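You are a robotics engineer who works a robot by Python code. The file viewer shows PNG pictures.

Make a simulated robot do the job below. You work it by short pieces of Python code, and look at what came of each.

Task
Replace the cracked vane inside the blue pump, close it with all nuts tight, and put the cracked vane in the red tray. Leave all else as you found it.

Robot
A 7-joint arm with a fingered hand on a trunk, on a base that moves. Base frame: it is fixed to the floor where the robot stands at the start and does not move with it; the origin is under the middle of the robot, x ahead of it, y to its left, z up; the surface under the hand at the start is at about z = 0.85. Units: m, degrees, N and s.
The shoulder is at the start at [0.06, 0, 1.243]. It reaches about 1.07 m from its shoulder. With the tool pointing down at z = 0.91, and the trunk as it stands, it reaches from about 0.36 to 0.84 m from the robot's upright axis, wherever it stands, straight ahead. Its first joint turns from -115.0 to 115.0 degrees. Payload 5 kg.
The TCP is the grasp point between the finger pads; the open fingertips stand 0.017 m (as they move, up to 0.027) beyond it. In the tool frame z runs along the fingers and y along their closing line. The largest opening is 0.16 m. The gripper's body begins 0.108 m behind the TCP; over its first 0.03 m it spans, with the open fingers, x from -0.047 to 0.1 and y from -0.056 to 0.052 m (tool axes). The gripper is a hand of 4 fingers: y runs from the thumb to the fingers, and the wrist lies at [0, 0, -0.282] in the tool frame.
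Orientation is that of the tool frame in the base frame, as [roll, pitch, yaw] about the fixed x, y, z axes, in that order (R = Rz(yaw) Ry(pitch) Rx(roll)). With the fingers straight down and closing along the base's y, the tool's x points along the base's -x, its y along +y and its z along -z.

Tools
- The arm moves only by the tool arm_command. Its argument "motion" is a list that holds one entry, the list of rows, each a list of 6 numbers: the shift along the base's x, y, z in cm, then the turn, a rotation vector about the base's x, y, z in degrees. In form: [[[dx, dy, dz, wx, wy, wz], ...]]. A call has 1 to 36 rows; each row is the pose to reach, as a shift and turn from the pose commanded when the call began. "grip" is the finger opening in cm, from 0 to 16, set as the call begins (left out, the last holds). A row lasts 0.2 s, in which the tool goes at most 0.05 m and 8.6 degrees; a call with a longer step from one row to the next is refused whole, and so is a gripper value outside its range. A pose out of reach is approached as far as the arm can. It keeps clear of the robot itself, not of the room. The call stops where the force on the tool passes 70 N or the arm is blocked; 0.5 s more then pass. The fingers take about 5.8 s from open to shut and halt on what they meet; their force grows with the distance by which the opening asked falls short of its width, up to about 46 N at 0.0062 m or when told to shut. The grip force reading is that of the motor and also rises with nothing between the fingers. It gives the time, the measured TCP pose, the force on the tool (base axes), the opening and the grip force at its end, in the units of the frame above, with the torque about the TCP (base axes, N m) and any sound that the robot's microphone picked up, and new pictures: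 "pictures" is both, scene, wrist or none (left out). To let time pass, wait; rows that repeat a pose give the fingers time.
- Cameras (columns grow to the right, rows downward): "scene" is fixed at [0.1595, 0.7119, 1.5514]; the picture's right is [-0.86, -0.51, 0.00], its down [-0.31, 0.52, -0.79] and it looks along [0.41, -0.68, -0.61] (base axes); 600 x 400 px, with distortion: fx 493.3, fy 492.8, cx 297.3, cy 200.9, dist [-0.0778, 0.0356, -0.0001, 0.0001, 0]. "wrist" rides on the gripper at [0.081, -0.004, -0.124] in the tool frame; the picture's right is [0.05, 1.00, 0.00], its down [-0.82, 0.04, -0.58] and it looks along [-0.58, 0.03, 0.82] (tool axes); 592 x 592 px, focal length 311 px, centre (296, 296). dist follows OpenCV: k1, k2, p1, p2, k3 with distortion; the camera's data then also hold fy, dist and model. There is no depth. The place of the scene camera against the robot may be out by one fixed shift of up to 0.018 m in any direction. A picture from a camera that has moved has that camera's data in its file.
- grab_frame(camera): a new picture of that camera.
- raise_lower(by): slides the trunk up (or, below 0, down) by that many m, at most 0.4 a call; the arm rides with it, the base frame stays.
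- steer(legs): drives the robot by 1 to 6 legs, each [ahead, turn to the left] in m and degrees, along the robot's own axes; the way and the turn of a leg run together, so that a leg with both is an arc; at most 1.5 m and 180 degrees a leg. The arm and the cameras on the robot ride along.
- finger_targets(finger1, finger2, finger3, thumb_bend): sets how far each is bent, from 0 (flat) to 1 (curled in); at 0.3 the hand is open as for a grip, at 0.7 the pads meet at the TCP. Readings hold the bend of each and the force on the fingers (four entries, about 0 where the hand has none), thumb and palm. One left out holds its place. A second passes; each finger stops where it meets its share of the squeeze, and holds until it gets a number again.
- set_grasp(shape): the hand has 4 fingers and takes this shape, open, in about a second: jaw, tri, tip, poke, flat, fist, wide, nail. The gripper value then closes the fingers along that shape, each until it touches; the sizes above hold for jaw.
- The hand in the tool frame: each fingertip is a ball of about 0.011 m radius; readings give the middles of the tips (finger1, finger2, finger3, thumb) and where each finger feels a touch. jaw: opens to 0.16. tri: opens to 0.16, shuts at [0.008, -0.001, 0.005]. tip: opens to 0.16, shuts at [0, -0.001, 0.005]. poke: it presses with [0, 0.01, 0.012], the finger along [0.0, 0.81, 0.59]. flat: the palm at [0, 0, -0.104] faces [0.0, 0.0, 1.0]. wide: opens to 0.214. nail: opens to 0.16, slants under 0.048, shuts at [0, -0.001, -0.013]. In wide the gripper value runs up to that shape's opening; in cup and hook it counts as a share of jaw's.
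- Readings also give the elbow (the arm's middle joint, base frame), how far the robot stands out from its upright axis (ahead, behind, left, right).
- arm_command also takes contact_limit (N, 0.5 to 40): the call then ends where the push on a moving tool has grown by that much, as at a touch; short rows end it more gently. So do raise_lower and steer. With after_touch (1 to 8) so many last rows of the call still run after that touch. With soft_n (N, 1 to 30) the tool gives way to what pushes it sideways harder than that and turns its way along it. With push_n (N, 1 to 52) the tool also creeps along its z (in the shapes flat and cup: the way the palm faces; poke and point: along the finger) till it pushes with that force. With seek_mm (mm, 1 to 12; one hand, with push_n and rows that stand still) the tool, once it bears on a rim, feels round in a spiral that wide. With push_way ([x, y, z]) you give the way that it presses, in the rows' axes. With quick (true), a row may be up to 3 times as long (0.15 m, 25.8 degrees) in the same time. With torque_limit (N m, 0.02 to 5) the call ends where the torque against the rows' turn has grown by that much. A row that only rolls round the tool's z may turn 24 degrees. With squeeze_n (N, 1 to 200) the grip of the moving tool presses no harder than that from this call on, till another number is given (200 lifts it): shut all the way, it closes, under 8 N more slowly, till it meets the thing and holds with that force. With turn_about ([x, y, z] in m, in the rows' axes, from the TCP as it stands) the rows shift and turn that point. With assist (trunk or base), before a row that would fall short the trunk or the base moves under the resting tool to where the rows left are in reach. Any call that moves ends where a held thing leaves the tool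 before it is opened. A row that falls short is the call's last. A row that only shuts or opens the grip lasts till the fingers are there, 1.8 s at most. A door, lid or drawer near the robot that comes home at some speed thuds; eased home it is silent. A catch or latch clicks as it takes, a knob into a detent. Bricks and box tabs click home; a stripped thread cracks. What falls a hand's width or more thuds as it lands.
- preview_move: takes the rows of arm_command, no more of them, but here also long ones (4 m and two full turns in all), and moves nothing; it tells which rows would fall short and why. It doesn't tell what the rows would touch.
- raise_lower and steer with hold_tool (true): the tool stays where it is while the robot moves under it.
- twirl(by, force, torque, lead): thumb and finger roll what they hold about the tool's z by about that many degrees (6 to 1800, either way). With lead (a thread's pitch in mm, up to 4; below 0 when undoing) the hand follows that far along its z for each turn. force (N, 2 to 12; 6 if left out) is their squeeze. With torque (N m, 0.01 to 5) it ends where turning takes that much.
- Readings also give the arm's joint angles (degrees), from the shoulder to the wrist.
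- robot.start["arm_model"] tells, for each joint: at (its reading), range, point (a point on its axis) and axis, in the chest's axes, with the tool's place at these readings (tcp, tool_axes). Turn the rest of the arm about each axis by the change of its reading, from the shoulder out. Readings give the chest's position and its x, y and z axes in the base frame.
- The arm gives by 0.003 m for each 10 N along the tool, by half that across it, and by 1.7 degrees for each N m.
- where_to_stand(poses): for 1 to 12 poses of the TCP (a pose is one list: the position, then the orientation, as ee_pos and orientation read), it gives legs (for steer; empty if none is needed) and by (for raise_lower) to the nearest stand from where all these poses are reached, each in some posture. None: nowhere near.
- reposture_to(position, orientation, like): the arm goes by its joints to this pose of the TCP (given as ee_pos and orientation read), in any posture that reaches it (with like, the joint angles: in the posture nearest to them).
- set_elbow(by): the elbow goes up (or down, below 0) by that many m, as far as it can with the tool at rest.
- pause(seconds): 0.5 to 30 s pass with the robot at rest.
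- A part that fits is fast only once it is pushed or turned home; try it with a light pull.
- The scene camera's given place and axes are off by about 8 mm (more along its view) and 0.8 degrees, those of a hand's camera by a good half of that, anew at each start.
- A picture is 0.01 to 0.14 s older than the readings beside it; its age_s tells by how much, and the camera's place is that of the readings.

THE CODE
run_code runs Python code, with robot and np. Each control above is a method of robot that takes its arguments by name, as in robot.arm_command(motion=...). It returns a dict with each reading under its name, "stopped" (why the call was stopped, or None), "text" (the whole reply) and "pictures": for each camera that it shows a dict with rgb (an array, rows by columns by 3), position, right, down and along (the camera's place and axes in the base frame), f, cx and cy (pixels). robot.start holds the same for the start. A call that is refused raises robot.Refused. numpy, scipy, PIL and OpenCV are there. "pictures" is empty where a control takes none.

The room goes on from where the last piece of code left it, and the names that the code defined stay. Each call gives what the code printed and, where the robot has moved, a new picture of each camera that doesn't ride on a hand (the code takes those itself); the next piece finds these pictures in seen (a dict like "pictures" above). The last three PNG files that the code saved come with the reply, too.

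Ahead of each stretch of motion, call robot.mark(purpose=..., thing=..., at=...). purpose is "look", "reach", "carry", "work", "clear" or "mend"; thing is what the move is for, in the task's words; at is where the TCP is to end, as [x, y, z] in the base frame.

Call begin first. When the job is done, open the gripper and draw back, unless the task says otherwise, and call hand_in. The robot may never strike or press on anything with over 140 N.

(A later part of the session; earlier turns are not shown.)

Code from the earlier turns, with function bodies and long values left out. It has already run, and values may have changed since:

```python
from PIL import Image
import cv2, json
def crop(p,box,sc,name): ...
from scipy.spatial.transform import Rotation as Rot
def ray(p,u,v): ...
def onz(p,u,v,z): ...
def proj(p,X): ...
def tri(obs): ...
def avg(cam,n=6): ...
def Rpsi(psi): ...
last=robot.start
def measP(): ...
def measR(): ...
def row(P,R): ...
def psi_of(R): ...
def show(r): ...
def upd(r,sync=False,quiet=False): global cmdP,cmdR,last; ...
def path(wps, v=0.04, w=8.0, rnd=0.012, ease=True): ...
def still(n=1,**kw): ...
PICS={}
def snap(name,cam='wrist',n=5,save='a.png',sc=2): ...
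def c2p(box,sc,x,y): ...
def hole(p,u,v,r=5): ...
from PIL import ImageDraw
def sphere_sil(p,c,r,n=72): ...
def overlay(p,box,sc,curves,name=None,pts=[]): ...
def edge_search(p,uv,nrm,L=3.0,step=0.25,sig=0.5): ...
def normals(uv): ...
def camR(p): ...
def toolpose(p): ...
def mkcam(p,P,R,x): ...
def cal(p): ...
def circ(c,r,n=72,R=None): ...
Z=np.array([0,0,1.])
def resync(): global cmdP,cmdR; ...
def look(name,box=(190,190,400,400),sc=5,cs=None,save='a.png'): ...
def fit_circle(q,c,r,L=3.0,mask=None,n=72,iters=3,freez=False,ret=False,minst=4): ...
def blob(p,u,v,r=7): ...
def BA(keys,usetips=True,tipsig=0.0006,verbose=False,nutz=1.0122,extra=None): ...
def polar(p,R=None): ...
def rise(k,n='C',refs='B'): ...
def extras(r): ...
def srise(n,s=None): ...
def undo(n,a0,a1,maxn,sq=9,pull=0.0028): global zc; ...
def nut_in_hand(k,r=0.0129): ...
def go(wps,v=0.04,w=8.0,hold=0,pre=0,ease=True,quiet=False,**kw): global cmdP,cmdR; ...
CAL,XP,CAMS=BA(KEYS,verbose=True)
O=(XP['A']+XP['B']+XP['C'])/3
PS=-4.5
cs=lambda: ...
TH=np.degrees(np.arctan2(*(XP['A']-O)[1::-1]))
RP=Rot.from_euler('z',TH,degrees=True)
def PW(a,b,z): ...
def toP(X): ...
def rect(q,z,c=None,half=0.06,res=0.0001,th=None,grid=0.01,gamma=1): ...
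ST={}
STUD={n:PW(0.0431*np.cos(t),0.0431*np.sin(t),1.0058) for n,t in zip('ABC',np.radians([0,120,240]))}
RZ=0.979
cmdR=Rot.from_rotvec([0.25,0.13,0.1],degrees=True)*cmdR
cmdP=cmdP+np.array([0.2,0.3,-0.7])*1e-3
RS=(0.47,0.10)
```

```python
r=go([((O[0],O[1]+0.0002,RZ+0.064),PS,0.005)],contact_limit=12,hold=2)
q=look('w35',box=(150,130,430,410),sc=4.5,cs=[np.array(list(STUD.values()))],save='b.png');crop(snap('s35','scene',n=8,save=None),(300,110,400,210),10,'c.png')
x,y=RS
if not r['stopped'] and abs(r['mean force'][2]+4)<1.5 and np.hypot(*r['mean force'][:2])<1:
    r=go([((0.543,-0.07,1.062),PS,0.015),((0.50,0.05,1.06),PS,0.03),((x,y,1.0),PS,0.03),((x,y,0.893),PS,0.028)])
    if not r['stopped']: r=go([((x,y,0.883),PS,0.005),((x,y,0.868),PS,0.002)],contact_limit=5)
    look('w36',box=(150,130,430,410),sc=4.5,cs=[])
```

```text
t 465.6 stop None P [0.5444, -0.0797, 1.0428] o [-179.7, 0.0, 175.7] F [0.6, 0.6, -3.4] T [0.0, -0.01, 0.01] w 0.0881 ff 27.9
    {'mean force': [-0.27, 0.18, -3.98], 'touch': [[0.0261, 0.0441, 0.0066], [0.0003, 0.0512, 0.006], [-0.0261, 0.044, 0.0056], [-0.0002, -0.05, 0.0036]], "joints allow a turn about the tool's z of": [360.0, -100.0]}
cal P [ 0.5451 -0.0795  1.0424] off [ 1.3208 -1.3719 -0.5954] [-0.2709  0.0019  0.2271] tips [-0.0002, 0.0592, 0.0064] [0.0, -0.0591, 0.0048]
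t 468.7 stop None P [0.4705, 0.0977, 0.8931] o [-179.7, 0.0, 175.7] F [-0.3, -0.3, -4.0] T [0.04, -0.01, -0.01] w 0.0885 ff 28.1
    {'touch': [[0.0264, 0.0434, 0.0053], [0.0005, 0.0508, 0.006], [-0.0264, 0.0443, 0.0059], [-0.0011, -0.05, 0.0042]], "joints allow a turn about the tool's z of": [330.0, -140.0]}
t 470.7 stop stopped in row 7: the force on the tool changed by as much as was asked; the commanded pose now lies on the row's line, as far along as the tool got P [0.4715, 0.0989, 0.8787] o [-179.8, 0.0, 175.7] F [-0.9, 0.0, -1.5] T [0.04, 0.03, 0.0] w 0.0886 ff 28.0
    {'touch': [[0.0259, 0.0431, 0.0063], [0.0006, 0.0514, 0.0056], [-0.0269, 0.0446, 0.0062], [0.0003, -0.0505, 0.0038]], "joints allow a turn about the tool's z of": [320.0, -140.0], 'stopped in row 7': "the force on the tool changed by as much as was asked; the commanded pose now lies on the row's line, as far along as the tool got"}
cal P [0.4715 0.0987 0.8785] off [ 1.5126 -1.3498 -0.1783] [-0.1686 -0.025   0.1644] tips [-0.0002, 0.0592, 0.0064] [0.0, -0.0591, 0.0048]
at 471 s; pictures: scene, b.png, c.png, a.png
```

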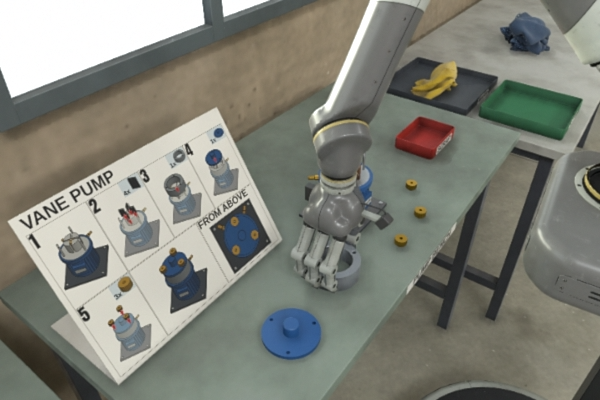

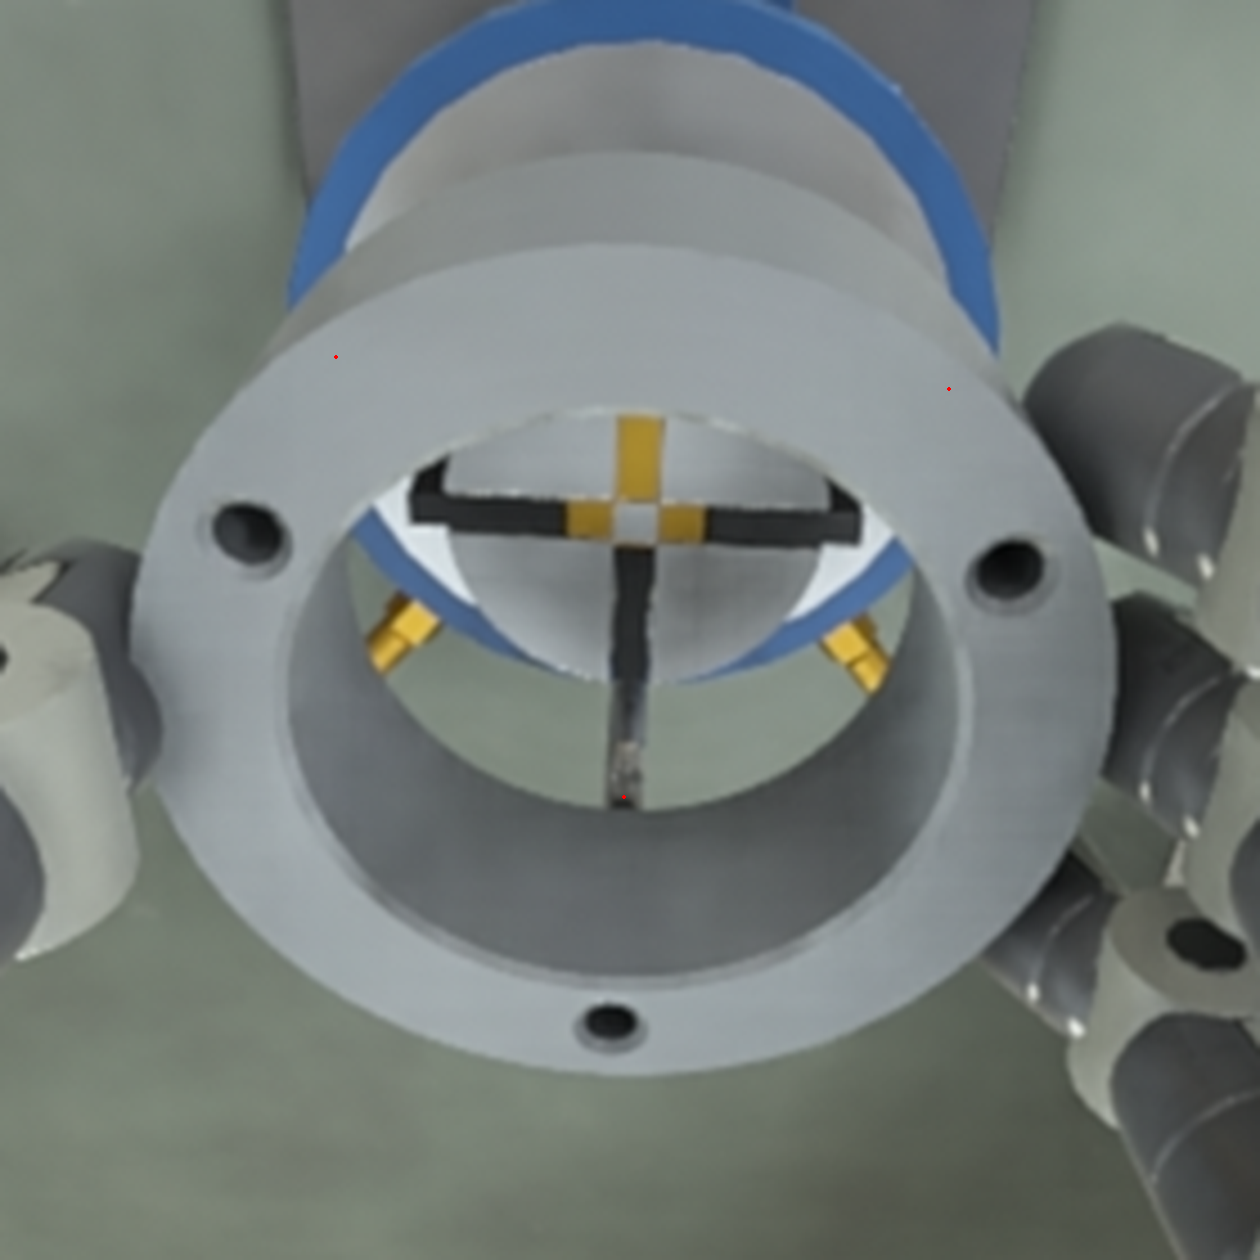

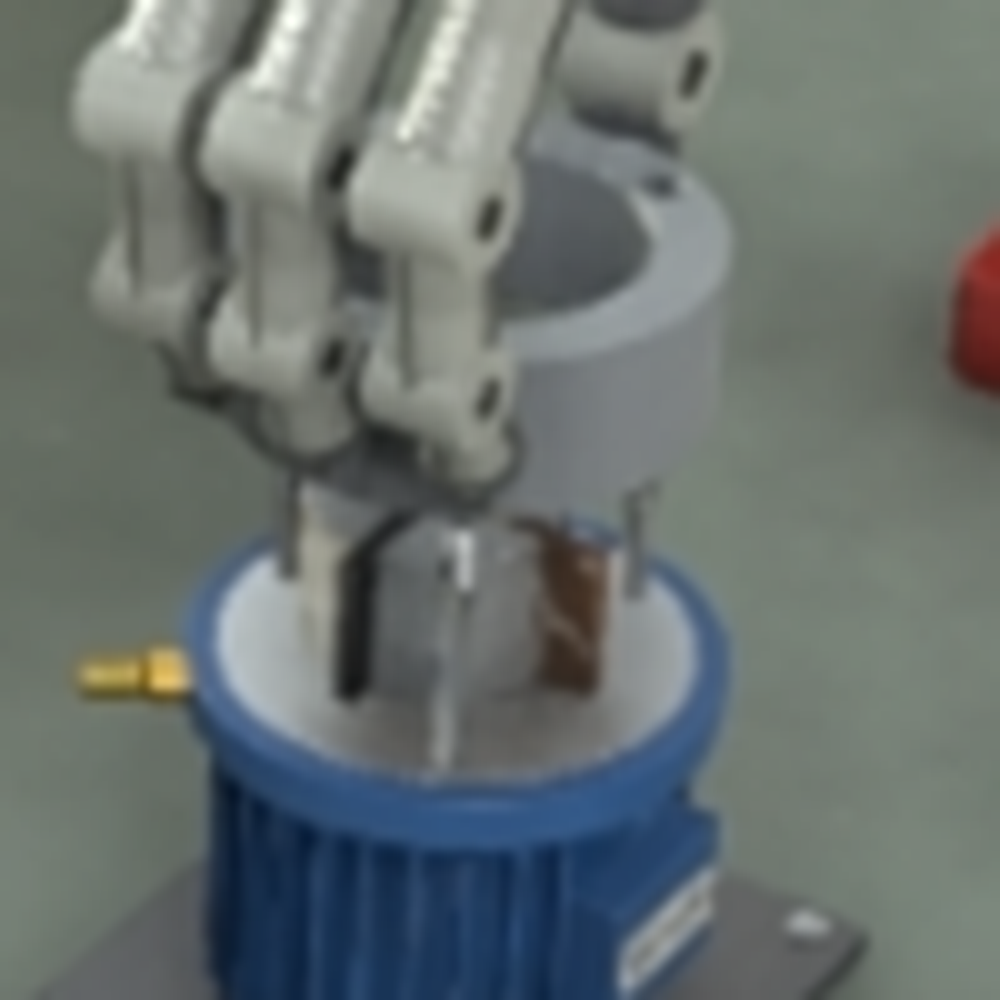

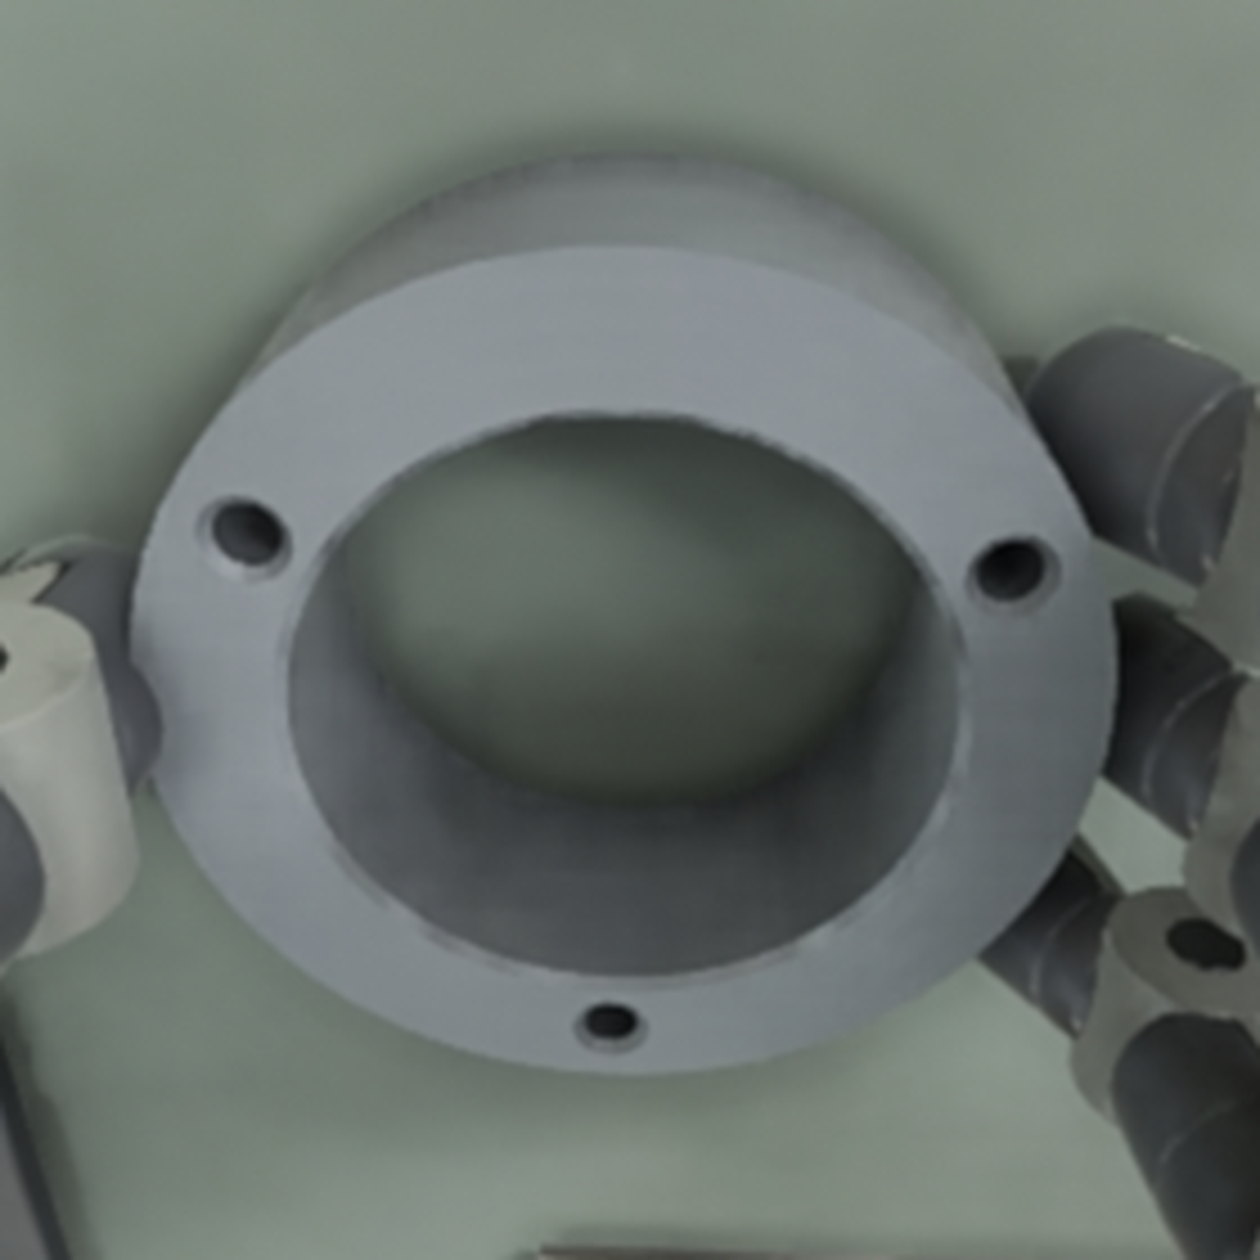

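```python
def toolcam(k): return mkcam(PICS[k],np.zeros(3),Rot.identity(),CAL)
def onx(q,u,v,x):
    o,d=ray(q,u,v);return o+d*(x-o[0])/d[0]
RX=Rot.from_euler('y',90,degrees=True)
q=toolcam('w13');b=(150,150)
cs=[]
for (u,v),hw,r in(((233,510),0.0165,0.0135),((908,524),0.0135,0.0105)):
    J=onx(q,*c2p(b,4,u,v),hw);print(J);cs+= [circ(J,r,40,RX),circ(J*[-1,1,1],r,40,RX)]
cs+=[sphere_sil(q,q['tips'][1],0.0105,40),sphere_sil(q,q['tips'][3],0.0124,40)]
overlay(q,(20,200,570,500),2.6,cs,'a.png')
def Rv(psi,phi,roll=0): return Rpsi(psi)*Rot.from_euler('y',-phi,degrees=True)*Rot.from_euler('x',roll,degrees=True)
print(Rv(TH,45).as_matrix())
for P,R in((PW(-0.035,0,0.98),Rv(TH,45)),((0.637,-0.298,0.885),Rv(TH-90,45)),((0.637,-0.27,0.885),Rv(TH+90,45)),((0.49,-0.46,0.885),Rv(TH-45,45))):
    print(robot.preview_move(motion=[[row(cmdP+Z*0.15,cmdR),row(P,R)]])['text'])
q=CAMS['w2'];q0=CAMS['w0'];q15=CAMS['w15']
V2={n:c2p((10,15),8,*v) for n,v in dict(a=(282,520),b=(315,492),c=(508,728),d=(474,751)).items()}
for z in(0.884,0.887,0.89): print(z,[onz(q,*V2[n],z)[:2] for n in 'abcd'],proj(q15,np.array([onz(q,*V2[n],z) for n in 'abcd'])).ravel())
overlay(q15,(180,305,255,365),14,[np.array([onz(q,*V2[n],z) for n in 'abcd']) for z in(0.884,0.887,0.89)],'b.png');
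```

```text
[ 0.0165 -0.0316 -0.0231]
[ 0.0135  0.0384 -0.0157]
[[-0.7049  0.0797  0.7049]
 [ 0.0564  0.9968 -0.0564]
 [-0.7071  0.     -0.7071]]
would fall short: row 2 (row 2: joint 4 at its end (1 is at the shoulder); short by 0.066 m and 16.0 degrees; the last pose is in reach with the trunk moved by 0.1 m; with assist the robot looks for a place from which the rows are in reach)
fingertips at the last pose, as now bent (base frame): [[0.496, -0.025, 0.953], [0.518, -0.018, 0.974], [0.538, -0.027, 0.995], [0.507, -0.135, 0.976]]
every row is in reach
fingertips at the last pose, as now bent (base frame): [[0.688, -0.286, 0.858], [0.695, -0.308, 0.879], [0.686, -0.328, 0.9], [0.578, -0.296, 0.881]]
would fall short: row 2 (row 2: joint 7 at its end (1 is at the shoulder); short by 0.105 m and 24.0 degrees; another posture of the arm reaches the last pose; with assist the robot looks for a place from which the rows are in reach)
fingertips at the last pose, as now bent (base frame): [[0.586, -0.283, 0.858], [0.579, -0.261, 0.879], [0.588, -0.241, 0.9], [0.696, -0.272, 0.881]]
every row is in reach
fingertips at the last pose, as now bent (base frame): [[0.517, -0.415, 0.858], [0.538, -0.426, 0.879], [0.545, -0.447, 0.9], [0.447, -0.501, 0.881]]
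0.884 [array([ 0.6416, -0.2989]), array([ 0.6366, -0.2984]), array([ 0.6385, -0.2753]), array([ 0.6433, -0.276 ])] [207.1566 352.8592 203.9956 350.6887 215.9133 341.3205 218.9212 343.6624]
0.887 [array([ 0.6399, -0.2978]), array([ 0.635 , -0.2973]), array([ 0.6368, -0.2744]), array([ 0.6416, -0.2751])] [205.9231 353.4744 202.7572 351.3085 214.6382 341.9607 217.6517 344.2976]
0.89 [array([ 0.6382, -0.2967]), array([ 0.6334, -0.2962]), array([ 0.6352, -0.2735]), array([ 0.6399, -0.2742])] [204.6664 354.1012 201.4955 351.94   213.3391 342.6129 216.3582 344.9447]
at 471 s; pictures: scene, a.png, b.png
```

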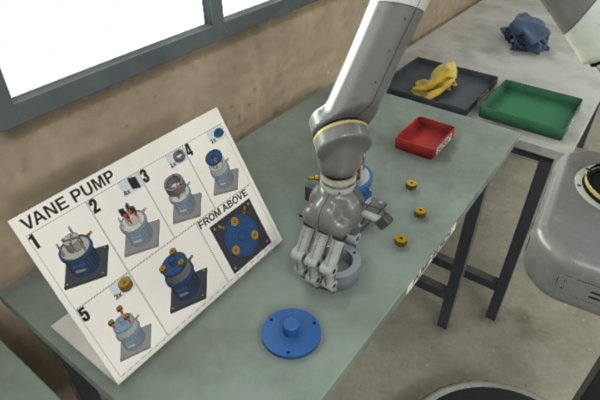

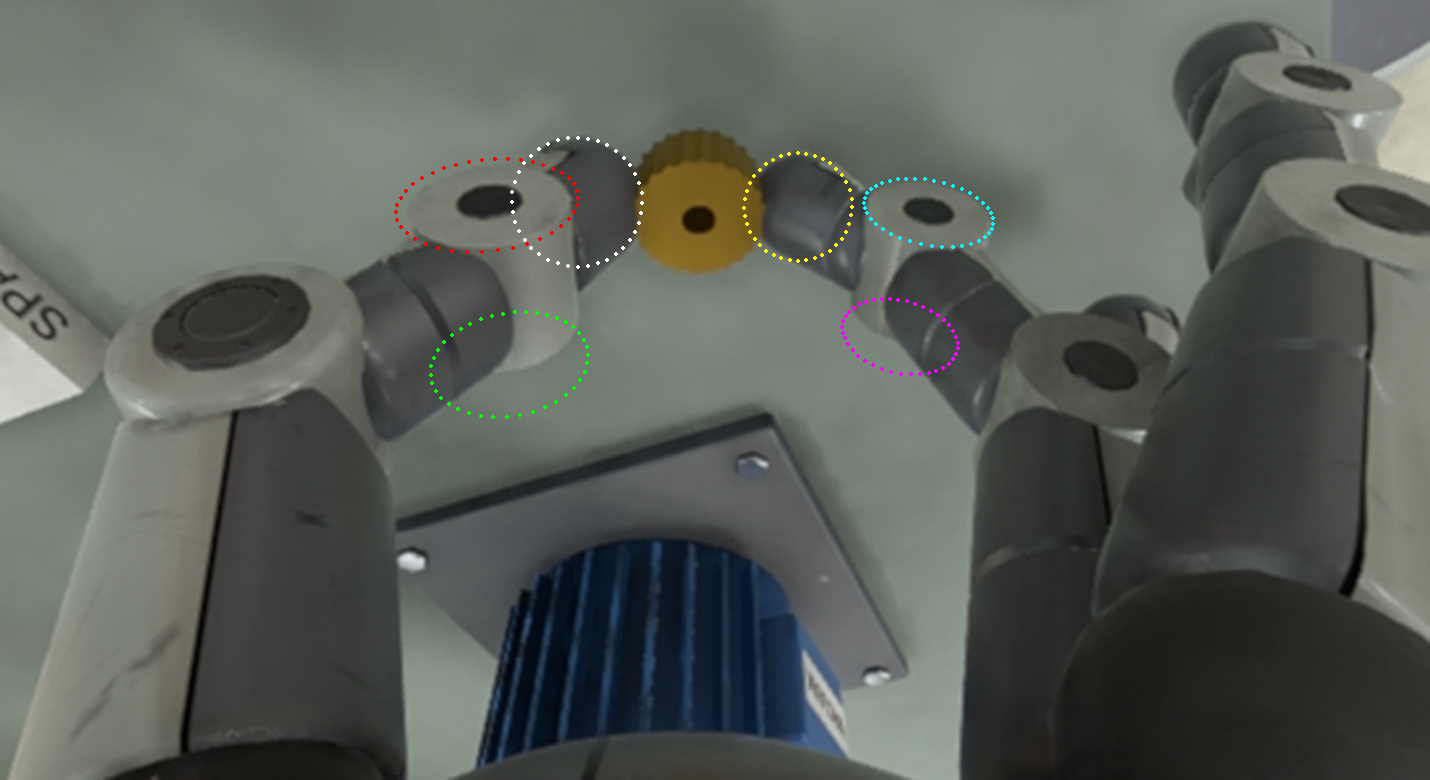

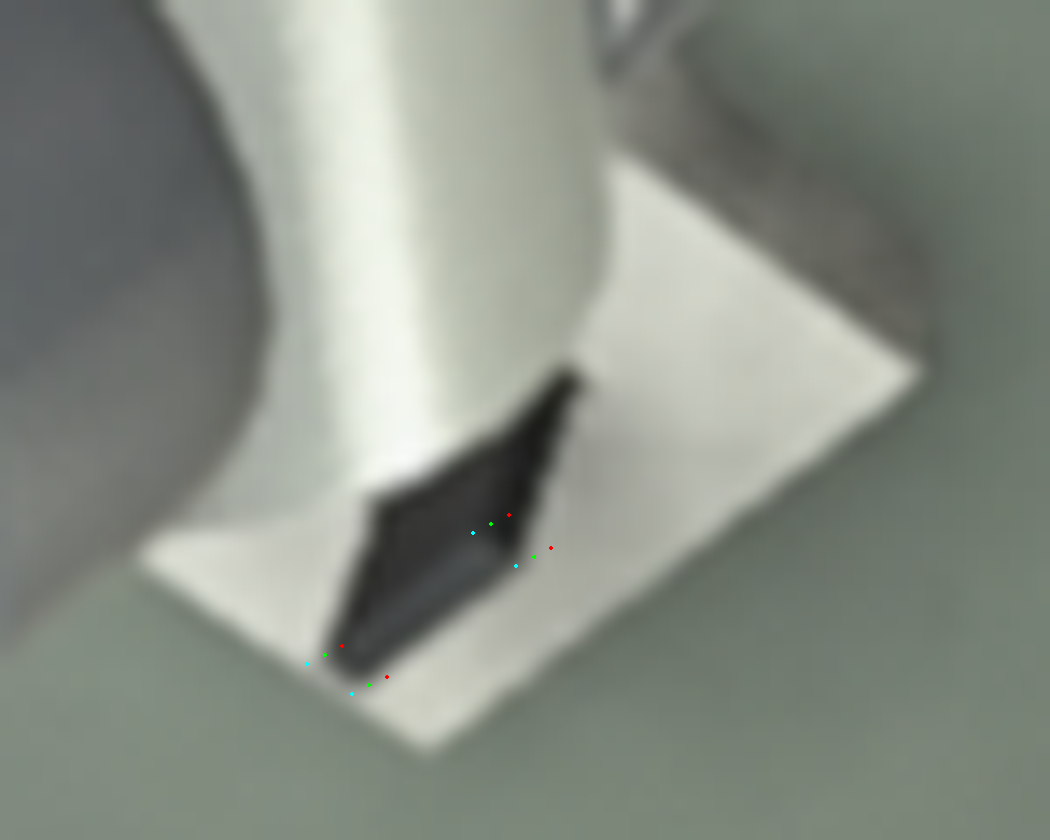

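```python
robot.mark(purpose='clear',thing='grey ring of the blue pump',at=[*RS,0.99])
go([(cmdP-Z*0.0006,PS)],grip=12.2,ease=False,hold=5)
q=look('w37',box=(150,130,430,410),sc=4.5,cs=[]);print(last['fingertips'],last.get('touch'))
if not last.get('touch'):
    P0=measP();upd(robot.raise_lower(by=0.11));cmdP=cmdP+Z*0.11;print(measP()-P0,measP()-cmdP)
    robot.mark(purpose='reach',thing='cracked vane',at=list(PW(-0.0347,0,0.9835)))
    upd(robot.set_grasp(shape='tip'))
print(Rv(TH,40,-4.5).apply([[0,0.0125,0.006],[0,-0.014,0.004]]))
for P,R in((PW(-0.035,0,0.98),Rv(TH,40,-4.5)),(PW(-0.065,0,1.02),Rv(TH,40,-4.5)),(PW(-0.045,0,1.04),Rv(TH,40,-4.5)),((0.637,-0.298,0.885),Rv(TH-90,40)),((0.49,-0.46,0.885),Rv(TH-45,40))):
    print(robot.preview_move(motion=[[row(P,R)]])['text'])
```

```text
t 473.2 stop None P [0.4701, 0.0982, 0.8771] o [-179.7, 0.0, 175.7] F [-0.3, -0.5, 1.0] T [-0.02, -0.03, 0.0] w 0.1215 ff 0.1
    {'mean force': [0.1, -0.08, -0.35], "joints allow a turn about the tool's z of": [320.0, -140.0]}
cal P [0.4703 0.0992 0.8767] off [ 0.2625 -0.8378 -1.3766] [-0.2832 -0.0238  0.2152] tips [0.0, 0.0729, 0.0063] [-0.0005, -0.0745, 0.0038]
[[0.0298, 0.0712, 0.0066], [0.0, 0.0729, 0.0063], [-0.0299, 0.072, 0.0059], [-0.0005, -0.0745, 0.0038]] None
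t 475.2 stop None P [0.469, 0.0992, 0.9875] o [-179.7, 0.0, 175.7] F [-0.4, -0.4, 0.8] T [-0.03, -0.01, 0.0] w 0.1215 ff 0.1
[-0.0011  0.001   0.1104] [-0.001  -0.0008 -0.0006]
t 476.1 stop None P [0.469, 0.0992, 0.9877] o [-179.7, 0.0, 175.7] F [1.1, -0.3, -0.1] T [0.0, -0.02, 0.01] w 0.1587 ff 0.1
[[ 0.0042  0.0126 -0.0038]
 [ 0.0022 -0.0139 -0.0039]]
every row is in reach
fingertips at the last pose, as now bent (base frame): [[0.483, 0.046, 0.975], [0.516, 0.014, 0.979], [0.528, 0.042, 1.014], [0.508, -0.167, 0.97]]
would fall short: row 1 (row 1: joint 4 at its end (1 is at the shoulder); short by 0.052 m and 12.0 degrees; the last pose is in reach with the trunk moved by -0.3 m; with assist the robot looks for a place from which the rows are in reach)
fingertips at the last pose, as now bent (base frame): [[0.453, 0.049, 1.015], [0.486, 0.016, 1.019], [0.499, 0.045, 1.054], [0.479, -0.164, 1.01]]
would fall short: row 1 (row 1: joint 4 at its end (1 is at the shoulder); short by 0.035 m and 8.0 degrees; the last pose is in reach with the trunk moved by -0.25 m; with assist the robot looks for a place from which the rows are in reach)
fingertips at the last pose, as now bent (base frame): [[0.473, 0.047, 1.035], [0.506, 0.015, 1.039], [0.519, 0.043, 1.074], [0.499, -0.166, 1.03]]
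every row is in reach
fingertips at the last pose, as now bent (base frame): [[0.76, -0.279, 0.873], [0.726, -0.31, 0.878], [0.756, -0.324, 0.911], [0.546, -0.294, 0.881]]
every row is in reach
fingertips at the last pose, as now bent (base frame): [[0.563, -0.359, 0.873], [0.561, -0.406, 0.878], [0.592, -0.394, 0.911], [0.422, -0.521, 0.881]]
at 476 s; pictures: scene, a.png
```

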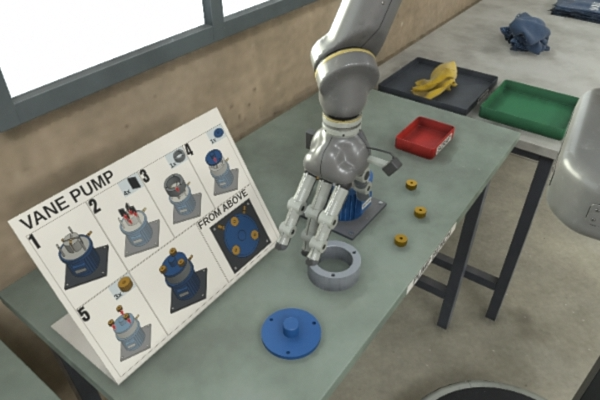

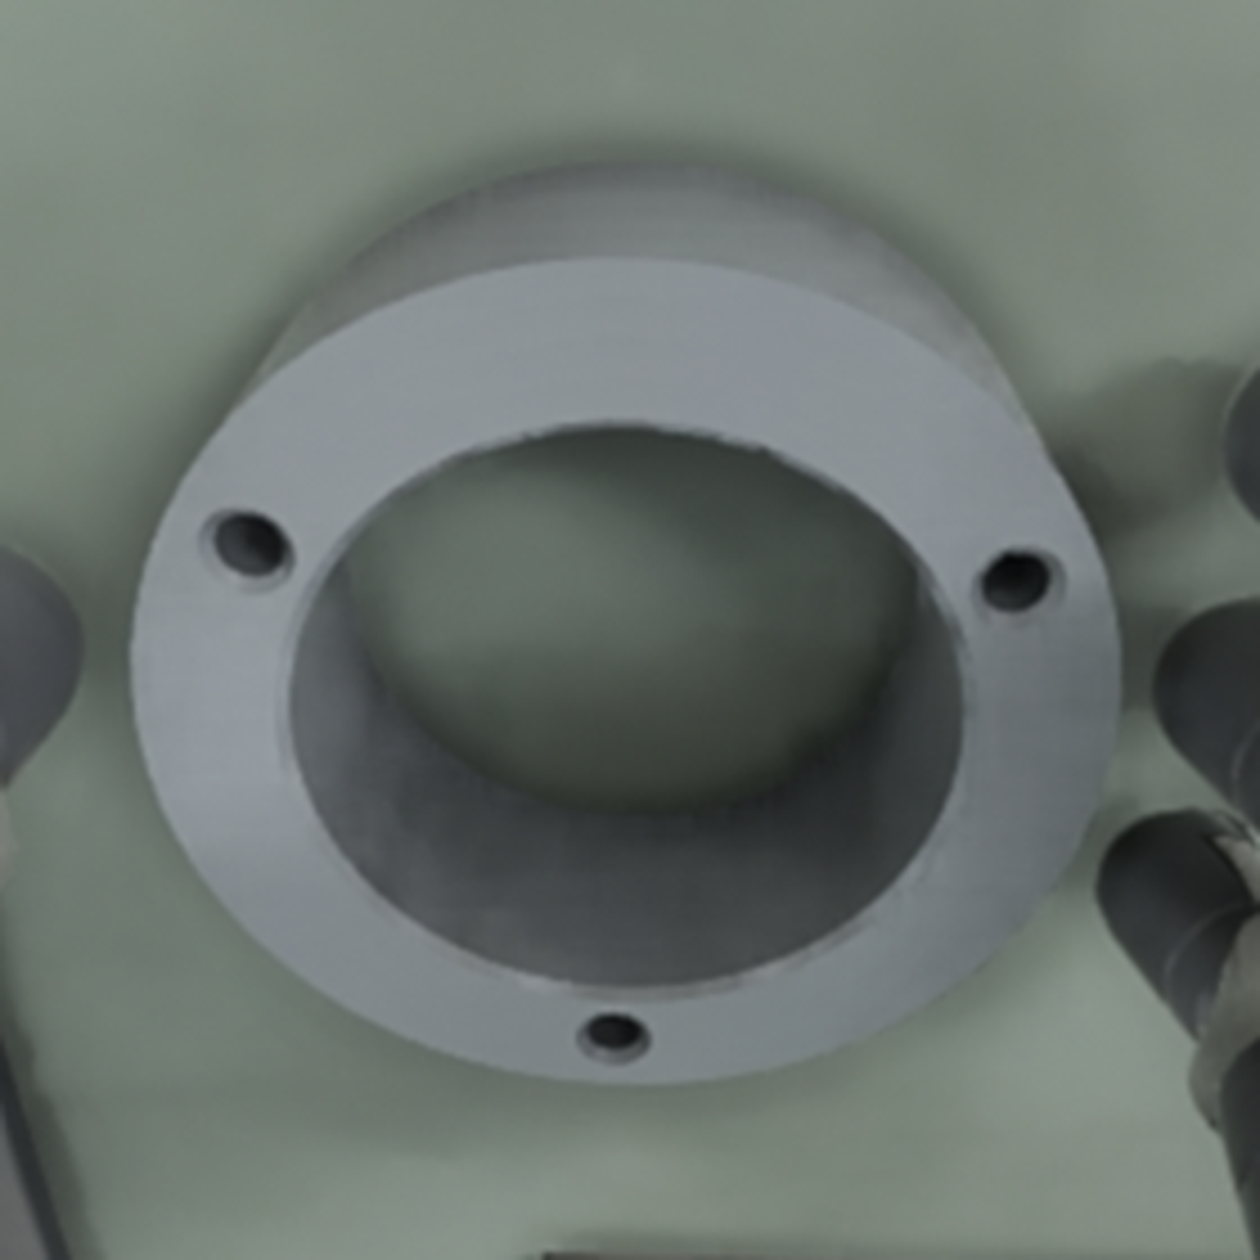

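```python
for phi in(30,33,36,40):
    out=[]
    for a,z in((-0.035,0.983),(-0.05,0.985),(-0.05,1.005),(-0.04,1.025),(-0.05,1.03),(-0.07,1.02)):
        t=robot.preview_move(motion=[[row(PW(a,0,z),Rv(TH,phi,-4.5))]])['text'];R=Rv(TH,phi,-4.5);W=PW(a,0,z)+R.apply([0,0,-0.282])
        out.append((a,z,round(float(np.linalg.norm(W-[0.06,0,1.353])),3),'ok' if t.startswith('every') else 'NO'))
    print(phi,out)
for phi in(33,40,45,50,55):
    R=Rv(TH-90,phi,-4.5);P=np.array((0.637,-0.298,0.885));print(phi,np.linalg.norm(P+R.apply([0,0,-0.282])-[0.06,0,1.353]),robot.preview_move(motion=[[row(P,R)]])['text'][:90])
```

```text
30 [(-0.035, 0.983, 0.343, 'ok'), (-0.05, 0.985, 0.329, 'ok'), (-0.05, 1.005, 0.322, 'ok'), (-0.04, 1.025, 0.325, 'ok'), (-0.05, 1.03, 0.314, 'ok'), (-0.07, 1.02, 0.298, 'ok')]
33 [(-0.035, 0.983, 0.335, 'ok'), (-0.05, 0.985, 0.321, 'ok'), (-0.05, 1.005, 0.313, 'ok'), (-0.04, 1.025, 0.316, 'ok'), (-0.05, 1.03, 0.305, 'ok'), (-0.07, 1.02, 0.289, 'NO')]
36 [(-0.035, 0.983, 0.327, 'ok'), (-0.05, 0.985, 0.313, 'ok'), (-0.05, 1.005, 0.305, 'ok'), (-0.04, 1.025, 0.307, 'ok'), (-0.05, 1.03, 0.296, 'ok'), (-0.07, 1.02, 0.281, 'NO')]
40 [(-0.035, 0.983, 0.32, 'ok'), (-0.05, 0.985, 0.306, 'ok'), (-0.05, 1.005, 0.296, 'ok'), (-0.04, 1.025, 0.297, 'ok'), (-0.05, 1.03, 0.286, 'NO'), (-0.07, 1.02, 0.272, 'NO')]
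33 0.6294554926445329 every row is in reach
fingertips at the last pose, as now bent (base frame): [[0.759, -0.2
40 0.6336173581721534 every row is in reach
fingertips at the last pose, as now bent (base frame): [[0.759, -0.2
45 0.6386711693126685 every row is in reach
fingertips at the last pose, as now bent (base frame): [[0.759, -0.2
50 0.6453731220874619 every row is in reach
fingertips at the last pose, as now bent (base frame): [[0.759, -0.2
55 0.6536224256694364 every row is in reach
fingertips at the last pose, as now bent (base frame): [[0.759, -0.2
at 476 s; pictures: scene
```

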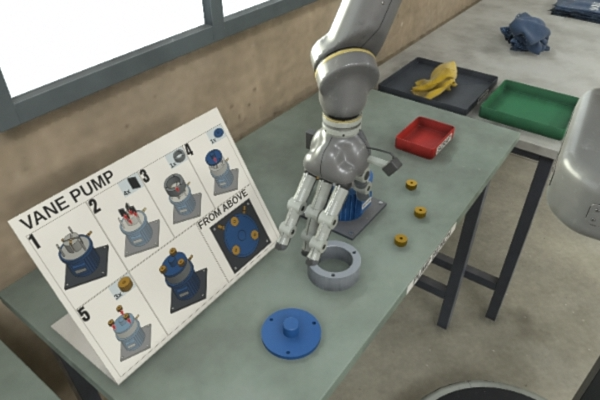

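```python
PHI=36;ROLL=-4.5
chain=[(PW(-0.05,0,1.005),Rv(TH,PHI,ROLL)),(PW(-0.035,0,0.983),Rv(TH,PHI,ROLL)),((0.49,-0.46,0.885),Rv(TH-30,PHI,ROLL)),((0.6,-0.35,0.95),Rv(TH-80,-20,ROLL)),((0.637,-0.298,0.885),Rv(TH-90,-PHI,ROLL)),((0.56,-0.22,1.03),Rv(TH-135,-PHI,ROLL)),(PW(-0.05,0,1.025),Rv(TH-179,-PHI,ROLL)),(PW(-0.035,0,0.983),Rv(TH-179,-PHI,ROLL))]
for n in(5,8):
    try: print(robot.preview_move(motion=[[row(P,R) for P,R in chain[:n]]])['text'])
    except Exception as e: print(e)
print(last['joint angles'])
```

```text
every row is in reach
fingertips at the last pose, as now bent (base frame): [[0.757, -0.296, 0.918], [0.727, -0.306, 0.884], [0.753, -0.344, 0.882], [0.547, -0.285, 0.875]]
would fall short: row 7, 8 (row 7: joint 4, 5 at its end (1 is at the shoulder); short by 0.006 m and 9.0 degrees; another posture of the arm reaches the last pose; with assist the robot looks for a place from which the rows are in reach)
fingertips at the last pose, as now bent (base frame): [[0.514, -0.197, 1.016], [0.503, -0.166, 0.982], [0.465, -0.193, 0.98], [0.521, 0.014, 0.973]]
[7.4, 40.6, 23.3, 125.2, -49.9, 26.0, -40.4]
at 476 s; pictures: scene
```

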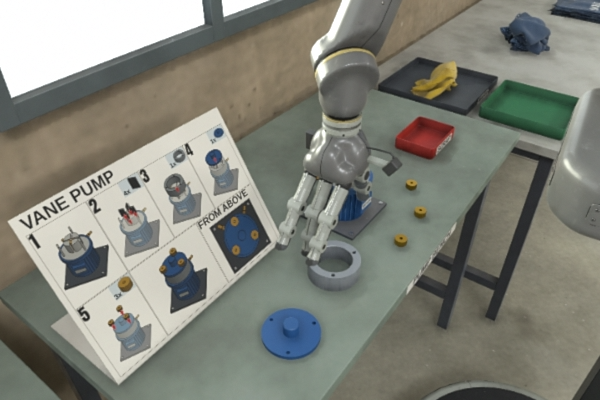

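```python
for sh in((0,0,-0.026),(0.04,0,0),(0.08,0,0),(0.12,0,0)):
  for phi in(36,33):
    ch=chain[:4]+[((0.637,-0.298,0.885),Rv(TH-90,-phi,ROLL))]+[(np.array(P)+sh,R) for P,R in[((0.56,-0.22,1.03),Rv(TH-135,-phi,ROLL)),(PW(-0.05,0,1.025),Rv(TH-179.8,-phi,ROLL)),(PW(-0.035,0,0.983),Rv(TH-179.8,-phi,ROLL)),(PW(-0.055,0,0.99),Rv(TH-179.8,-phi,ROLL))]]
    print(sh,phi,robot.preview_move(motion=[[row(P,R) for P,R in ch]])['text'].split('\n')[0][:200])
for phi in(36,):
  for sh in((0,0,0),(0.04,0,0)):
    ch=chain[:2]+[((0.49,-0.46,0.885),Rv(TH+30,phi,ROLL)),((0.637,-0.298,0.885),Rv(TH+90,phi,ROLL))]
    print('C',robot.preview_move(motion=[[row(np.array(P)+sh,R) for P,R in ch]])['text'].split('\n')[0][:200])
```

```text
(0, 0, -0.026) 36 would fall short: row 7, 8, 9 (row 7: joint 4, 5 at its end (1 is at the shoulder); short by 0.008 m and 18.0 degrees; another posture of the arm reaches the last pose; with assist the robot looks for
(0, 0, -0.026) 33 would fall short: row 8, 9 (row 8: joint 5, 7 at its end (1 is at the shoulder); short by 0.038 m and 0.0 degrees; another posture of the arm reaches the last pose; with assist the robot looks for a p
(0.04, 0, 0) 36 would fall short: row 8, 9 (row 8: joint 5, 7 at its end (1 is at the shoulder); short by 0.01 m and 0.0 degrees; another posture of the arm reaches the last pose; with assist the robot looks for a pl
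(0.04, 0, 0) 33 every row is in reach
(0.08, 0, 0) 36 every row is in reach
(0.08, 0, 0) 33 every row is in reach
(0.12, 0, 0) 36 every row is in reach
(0.12, 0, 0) 33 every row is in reach
C every row is in reach
C would fall short: row 4 (row 4: the arm is stretched; short by 0.045 m and 13.0 degrees; the last pose is in reach with the trunk moved by -0.15 m; with assist the robot looks for a place from which t
at 476 s; pictures: scene
```

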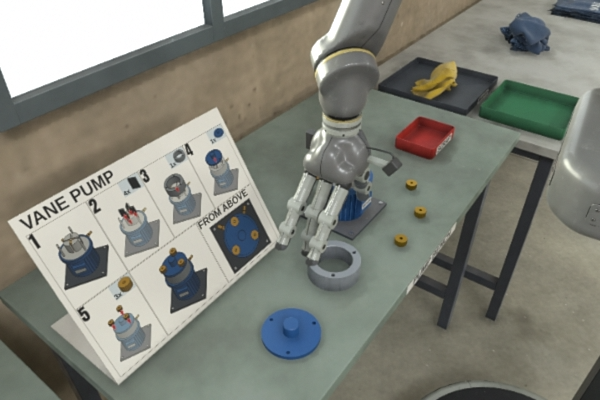

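```python
RV=Rv(TH,PHI,ROLL)
ch=chain[:2]+[(PW(-0.045,0,1.025),RV),((0.49,-0.3,1.0),Rv(TH+20,PHI,ROLL)),((0.49,-0.46,0.885),Rv(TH+45,PHI,ROLL)),((0.56,-0.39,0.94),Rv(TH+70,PHI,ROLL)),((0.636,-0.31,0.91),Rv(TH+90,PHI,ROLL)),((0.637,-0.298,0.885),Rv(TH+90,PHI,ROLL)),((0.637,-0.298,0.92),Rv(TH+90,PHI,ROLL)),((0.52,-0.22,1.02),Rv(TH+45,PHI,ROLL)),(PW(-0.05,0,1.025),RV),chain[1]]
t=robot.preview_move(motion=[[row(P,R) for P,R in ch]])['text'];print(t)
PIN=np.array([0,-0.0001,0.0051])   # pinch point in the tool frame
def tcp_for(X,R): return np.array(X)-R.apply(PIN)
if t.startswith('every'):
    cmdR=Rot.from_rotvec([-0.12,0.0,0.1],degrees=True)*cmdR
    go([((0.478,0.05,1.03),Rv(TH,12,-1.5)),(tcp_for(PW(-0.047,0,1.02),RV),RV)],v=0.014,w=3,grip=1.7)
    print(last['joint angles'])
    VZ=0.985
    def vane_pts(a0=-0.0348,a1=-0.0118,z0=0.9495,z1=0.985,t=0.0025): return np.array([PW(a,b,z) for a in(a0,a1) for b in(-t,t) for z in(z0,z1)])
    def pump_cs(): return [np.array(list(STUD.values())),vane_pts(),circ(PW(0.0065,0,VZ),0.02775,60),circ(PW(0,0,0.9495),0.0505,90)]
    look('w38',box=(150,110,430,390),sc=4.5,cs=pump_cs());crop(snap('s38','scene',n=8,save=None),(300,100,420,220),9,'c.png')
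```

```text
every row is in reach
fingertips at the last pose, as now bent (base frame): [[0.482, 0.046, 0.981], [0.516, 0.014, 0.982], [0.531, 0.042, 1.016], [0.508, -0.167, 0.973]]
t 479.7 stop None P [0.4945, -0.0753, 1.0217] o [175.6, 36.0, 175.4] F [0.5, 0.1, 0.7] T [0.01, -0.01, 0.02] w 0.0168 ff 0.1
    {"joints allow a turn about the tool's z of": [360.0, -210.0]}
[-17.8, 42.7, -34.4, 146.8, -18.7, -57.2, -40.2]
cal P [ 0.494  -0.0765  1.0218] off [ 0.0683 -1.8467 -2.3615] [-0.0999  0.0144 -0.036 ] tips [-0.0004, 0.0191, 0.0066] [0.0001, -0.0218, 0.0032]
at 480 s; pictures: scene, a.png, c.png
```

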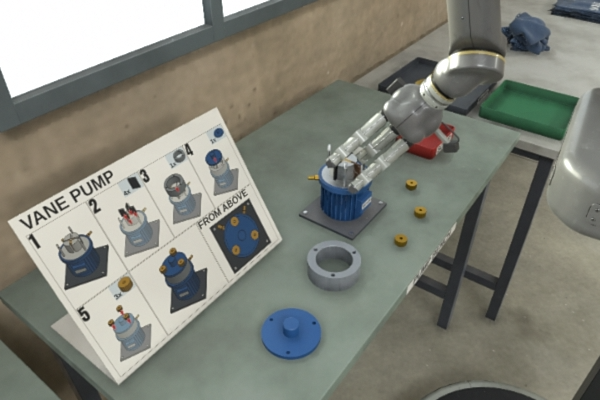

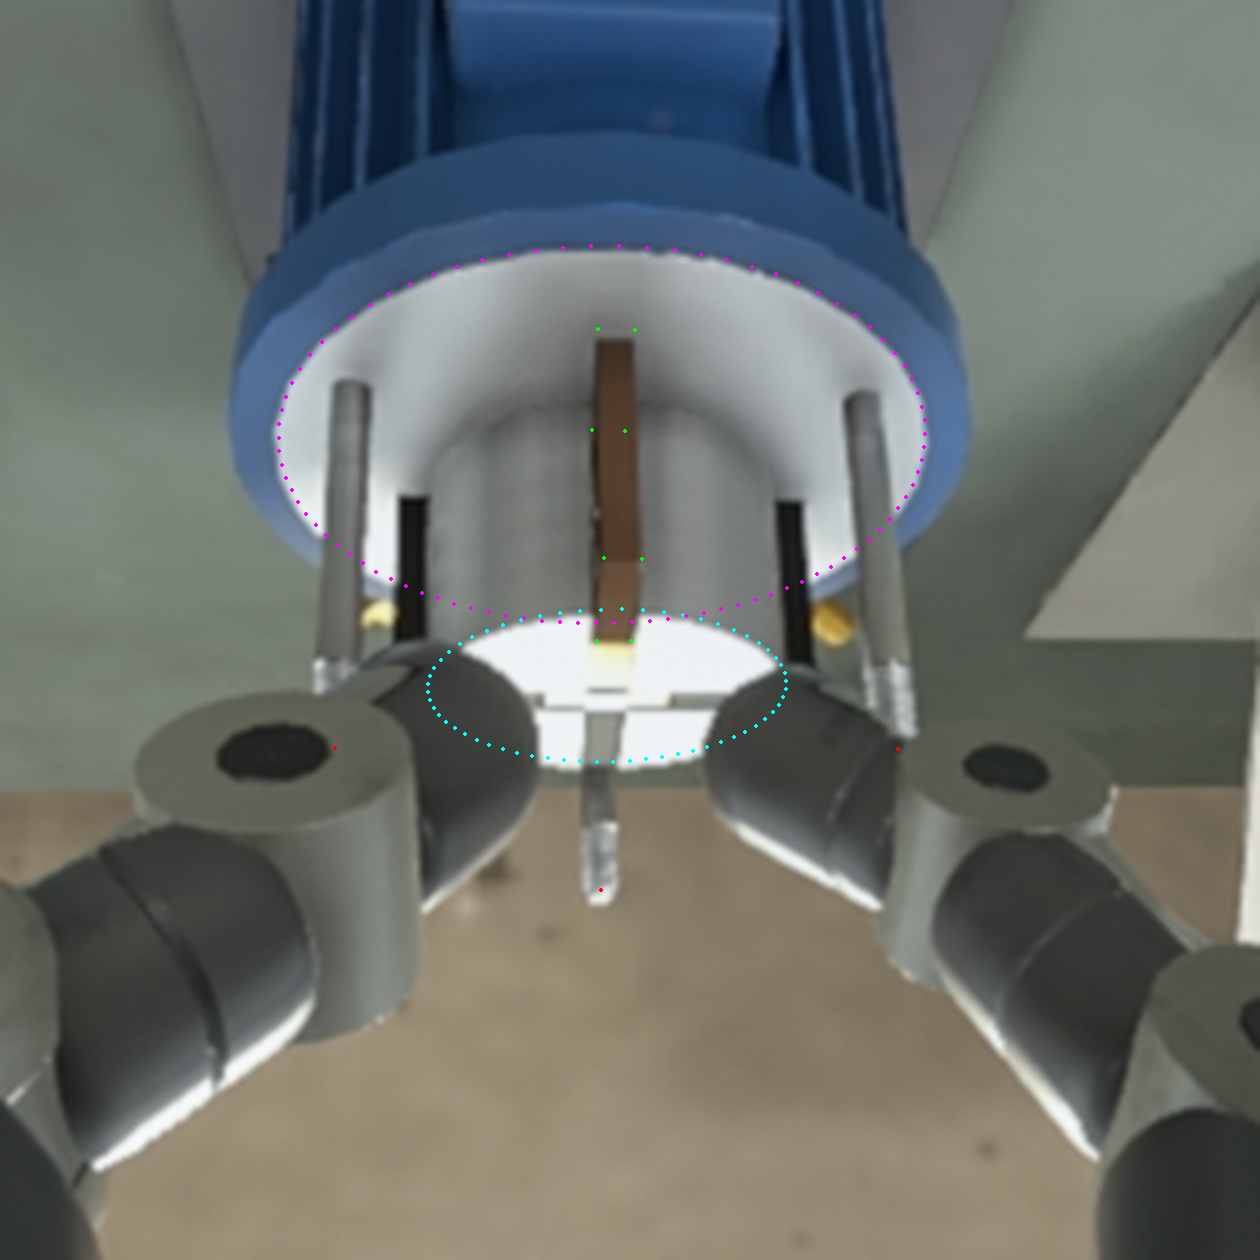

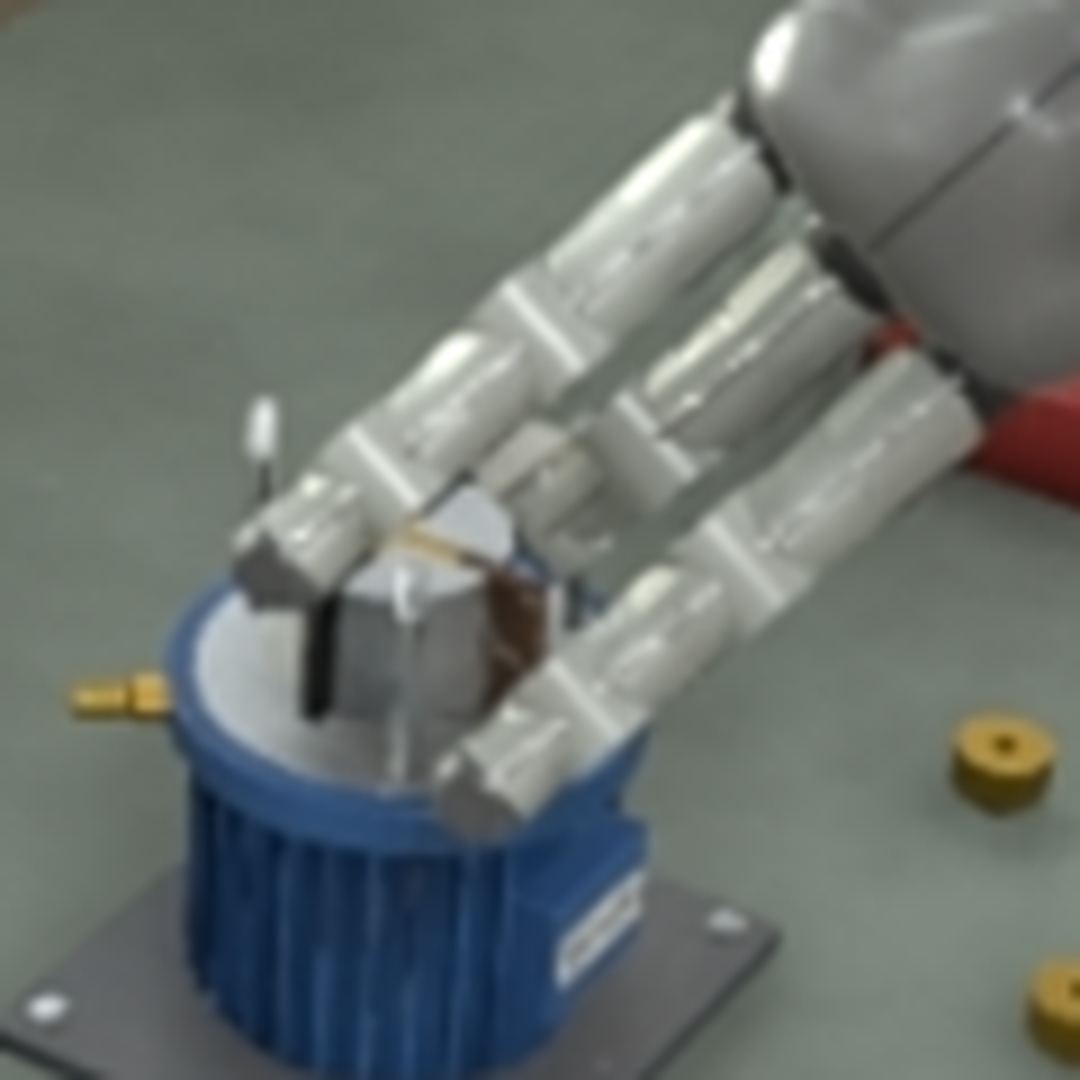

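```python
cmdP=cmdP+np.array([0,-1.0,-1.2])*1e-3
go([(tcp_for(PW(-0.040,0,0.990),RV),RV,0.01),(tcp_for(PW(-0.031,0,0.979),RV),RV,0.005)],contact_limit=4)
q=look('w39',box=(170,140,410,380),sc=5,cs=pump_cs());print(toP(q['P']+q['R'].apply(PIN)),last['joint angles']);crop(snap('s39','scene',n=8,save=None),(300,100,420,220),9,'c.png')
```

```text
t 482.0 stop None P [0.5089, -0.0771, 0.9834] o [175.6, 35.9, 175.4] F [-0.3, 0.4, 0.0] T [-0.02, 0.0, 0.0] w 0.0168 ff 0.0
    {"joints allow a turn about the tool's z of": [360.0, -190.0]}
cal P [ 0.5091 -0.0766  0.9826] off [-0.8135 -0.6497 -0.4997] [-0.0514  0.0883 -0.078 ] tips [-0.0004, 0.0191, 0.0066] [0.0001, -0.0218, 0.0032]
[-0.0318 -0.0007  0.9785] [-15.9, 50.2, -30.6, 142.1, -13.7, -60.3, -40.0]
at 482 s; pictures: scene, a.png, c.png
```

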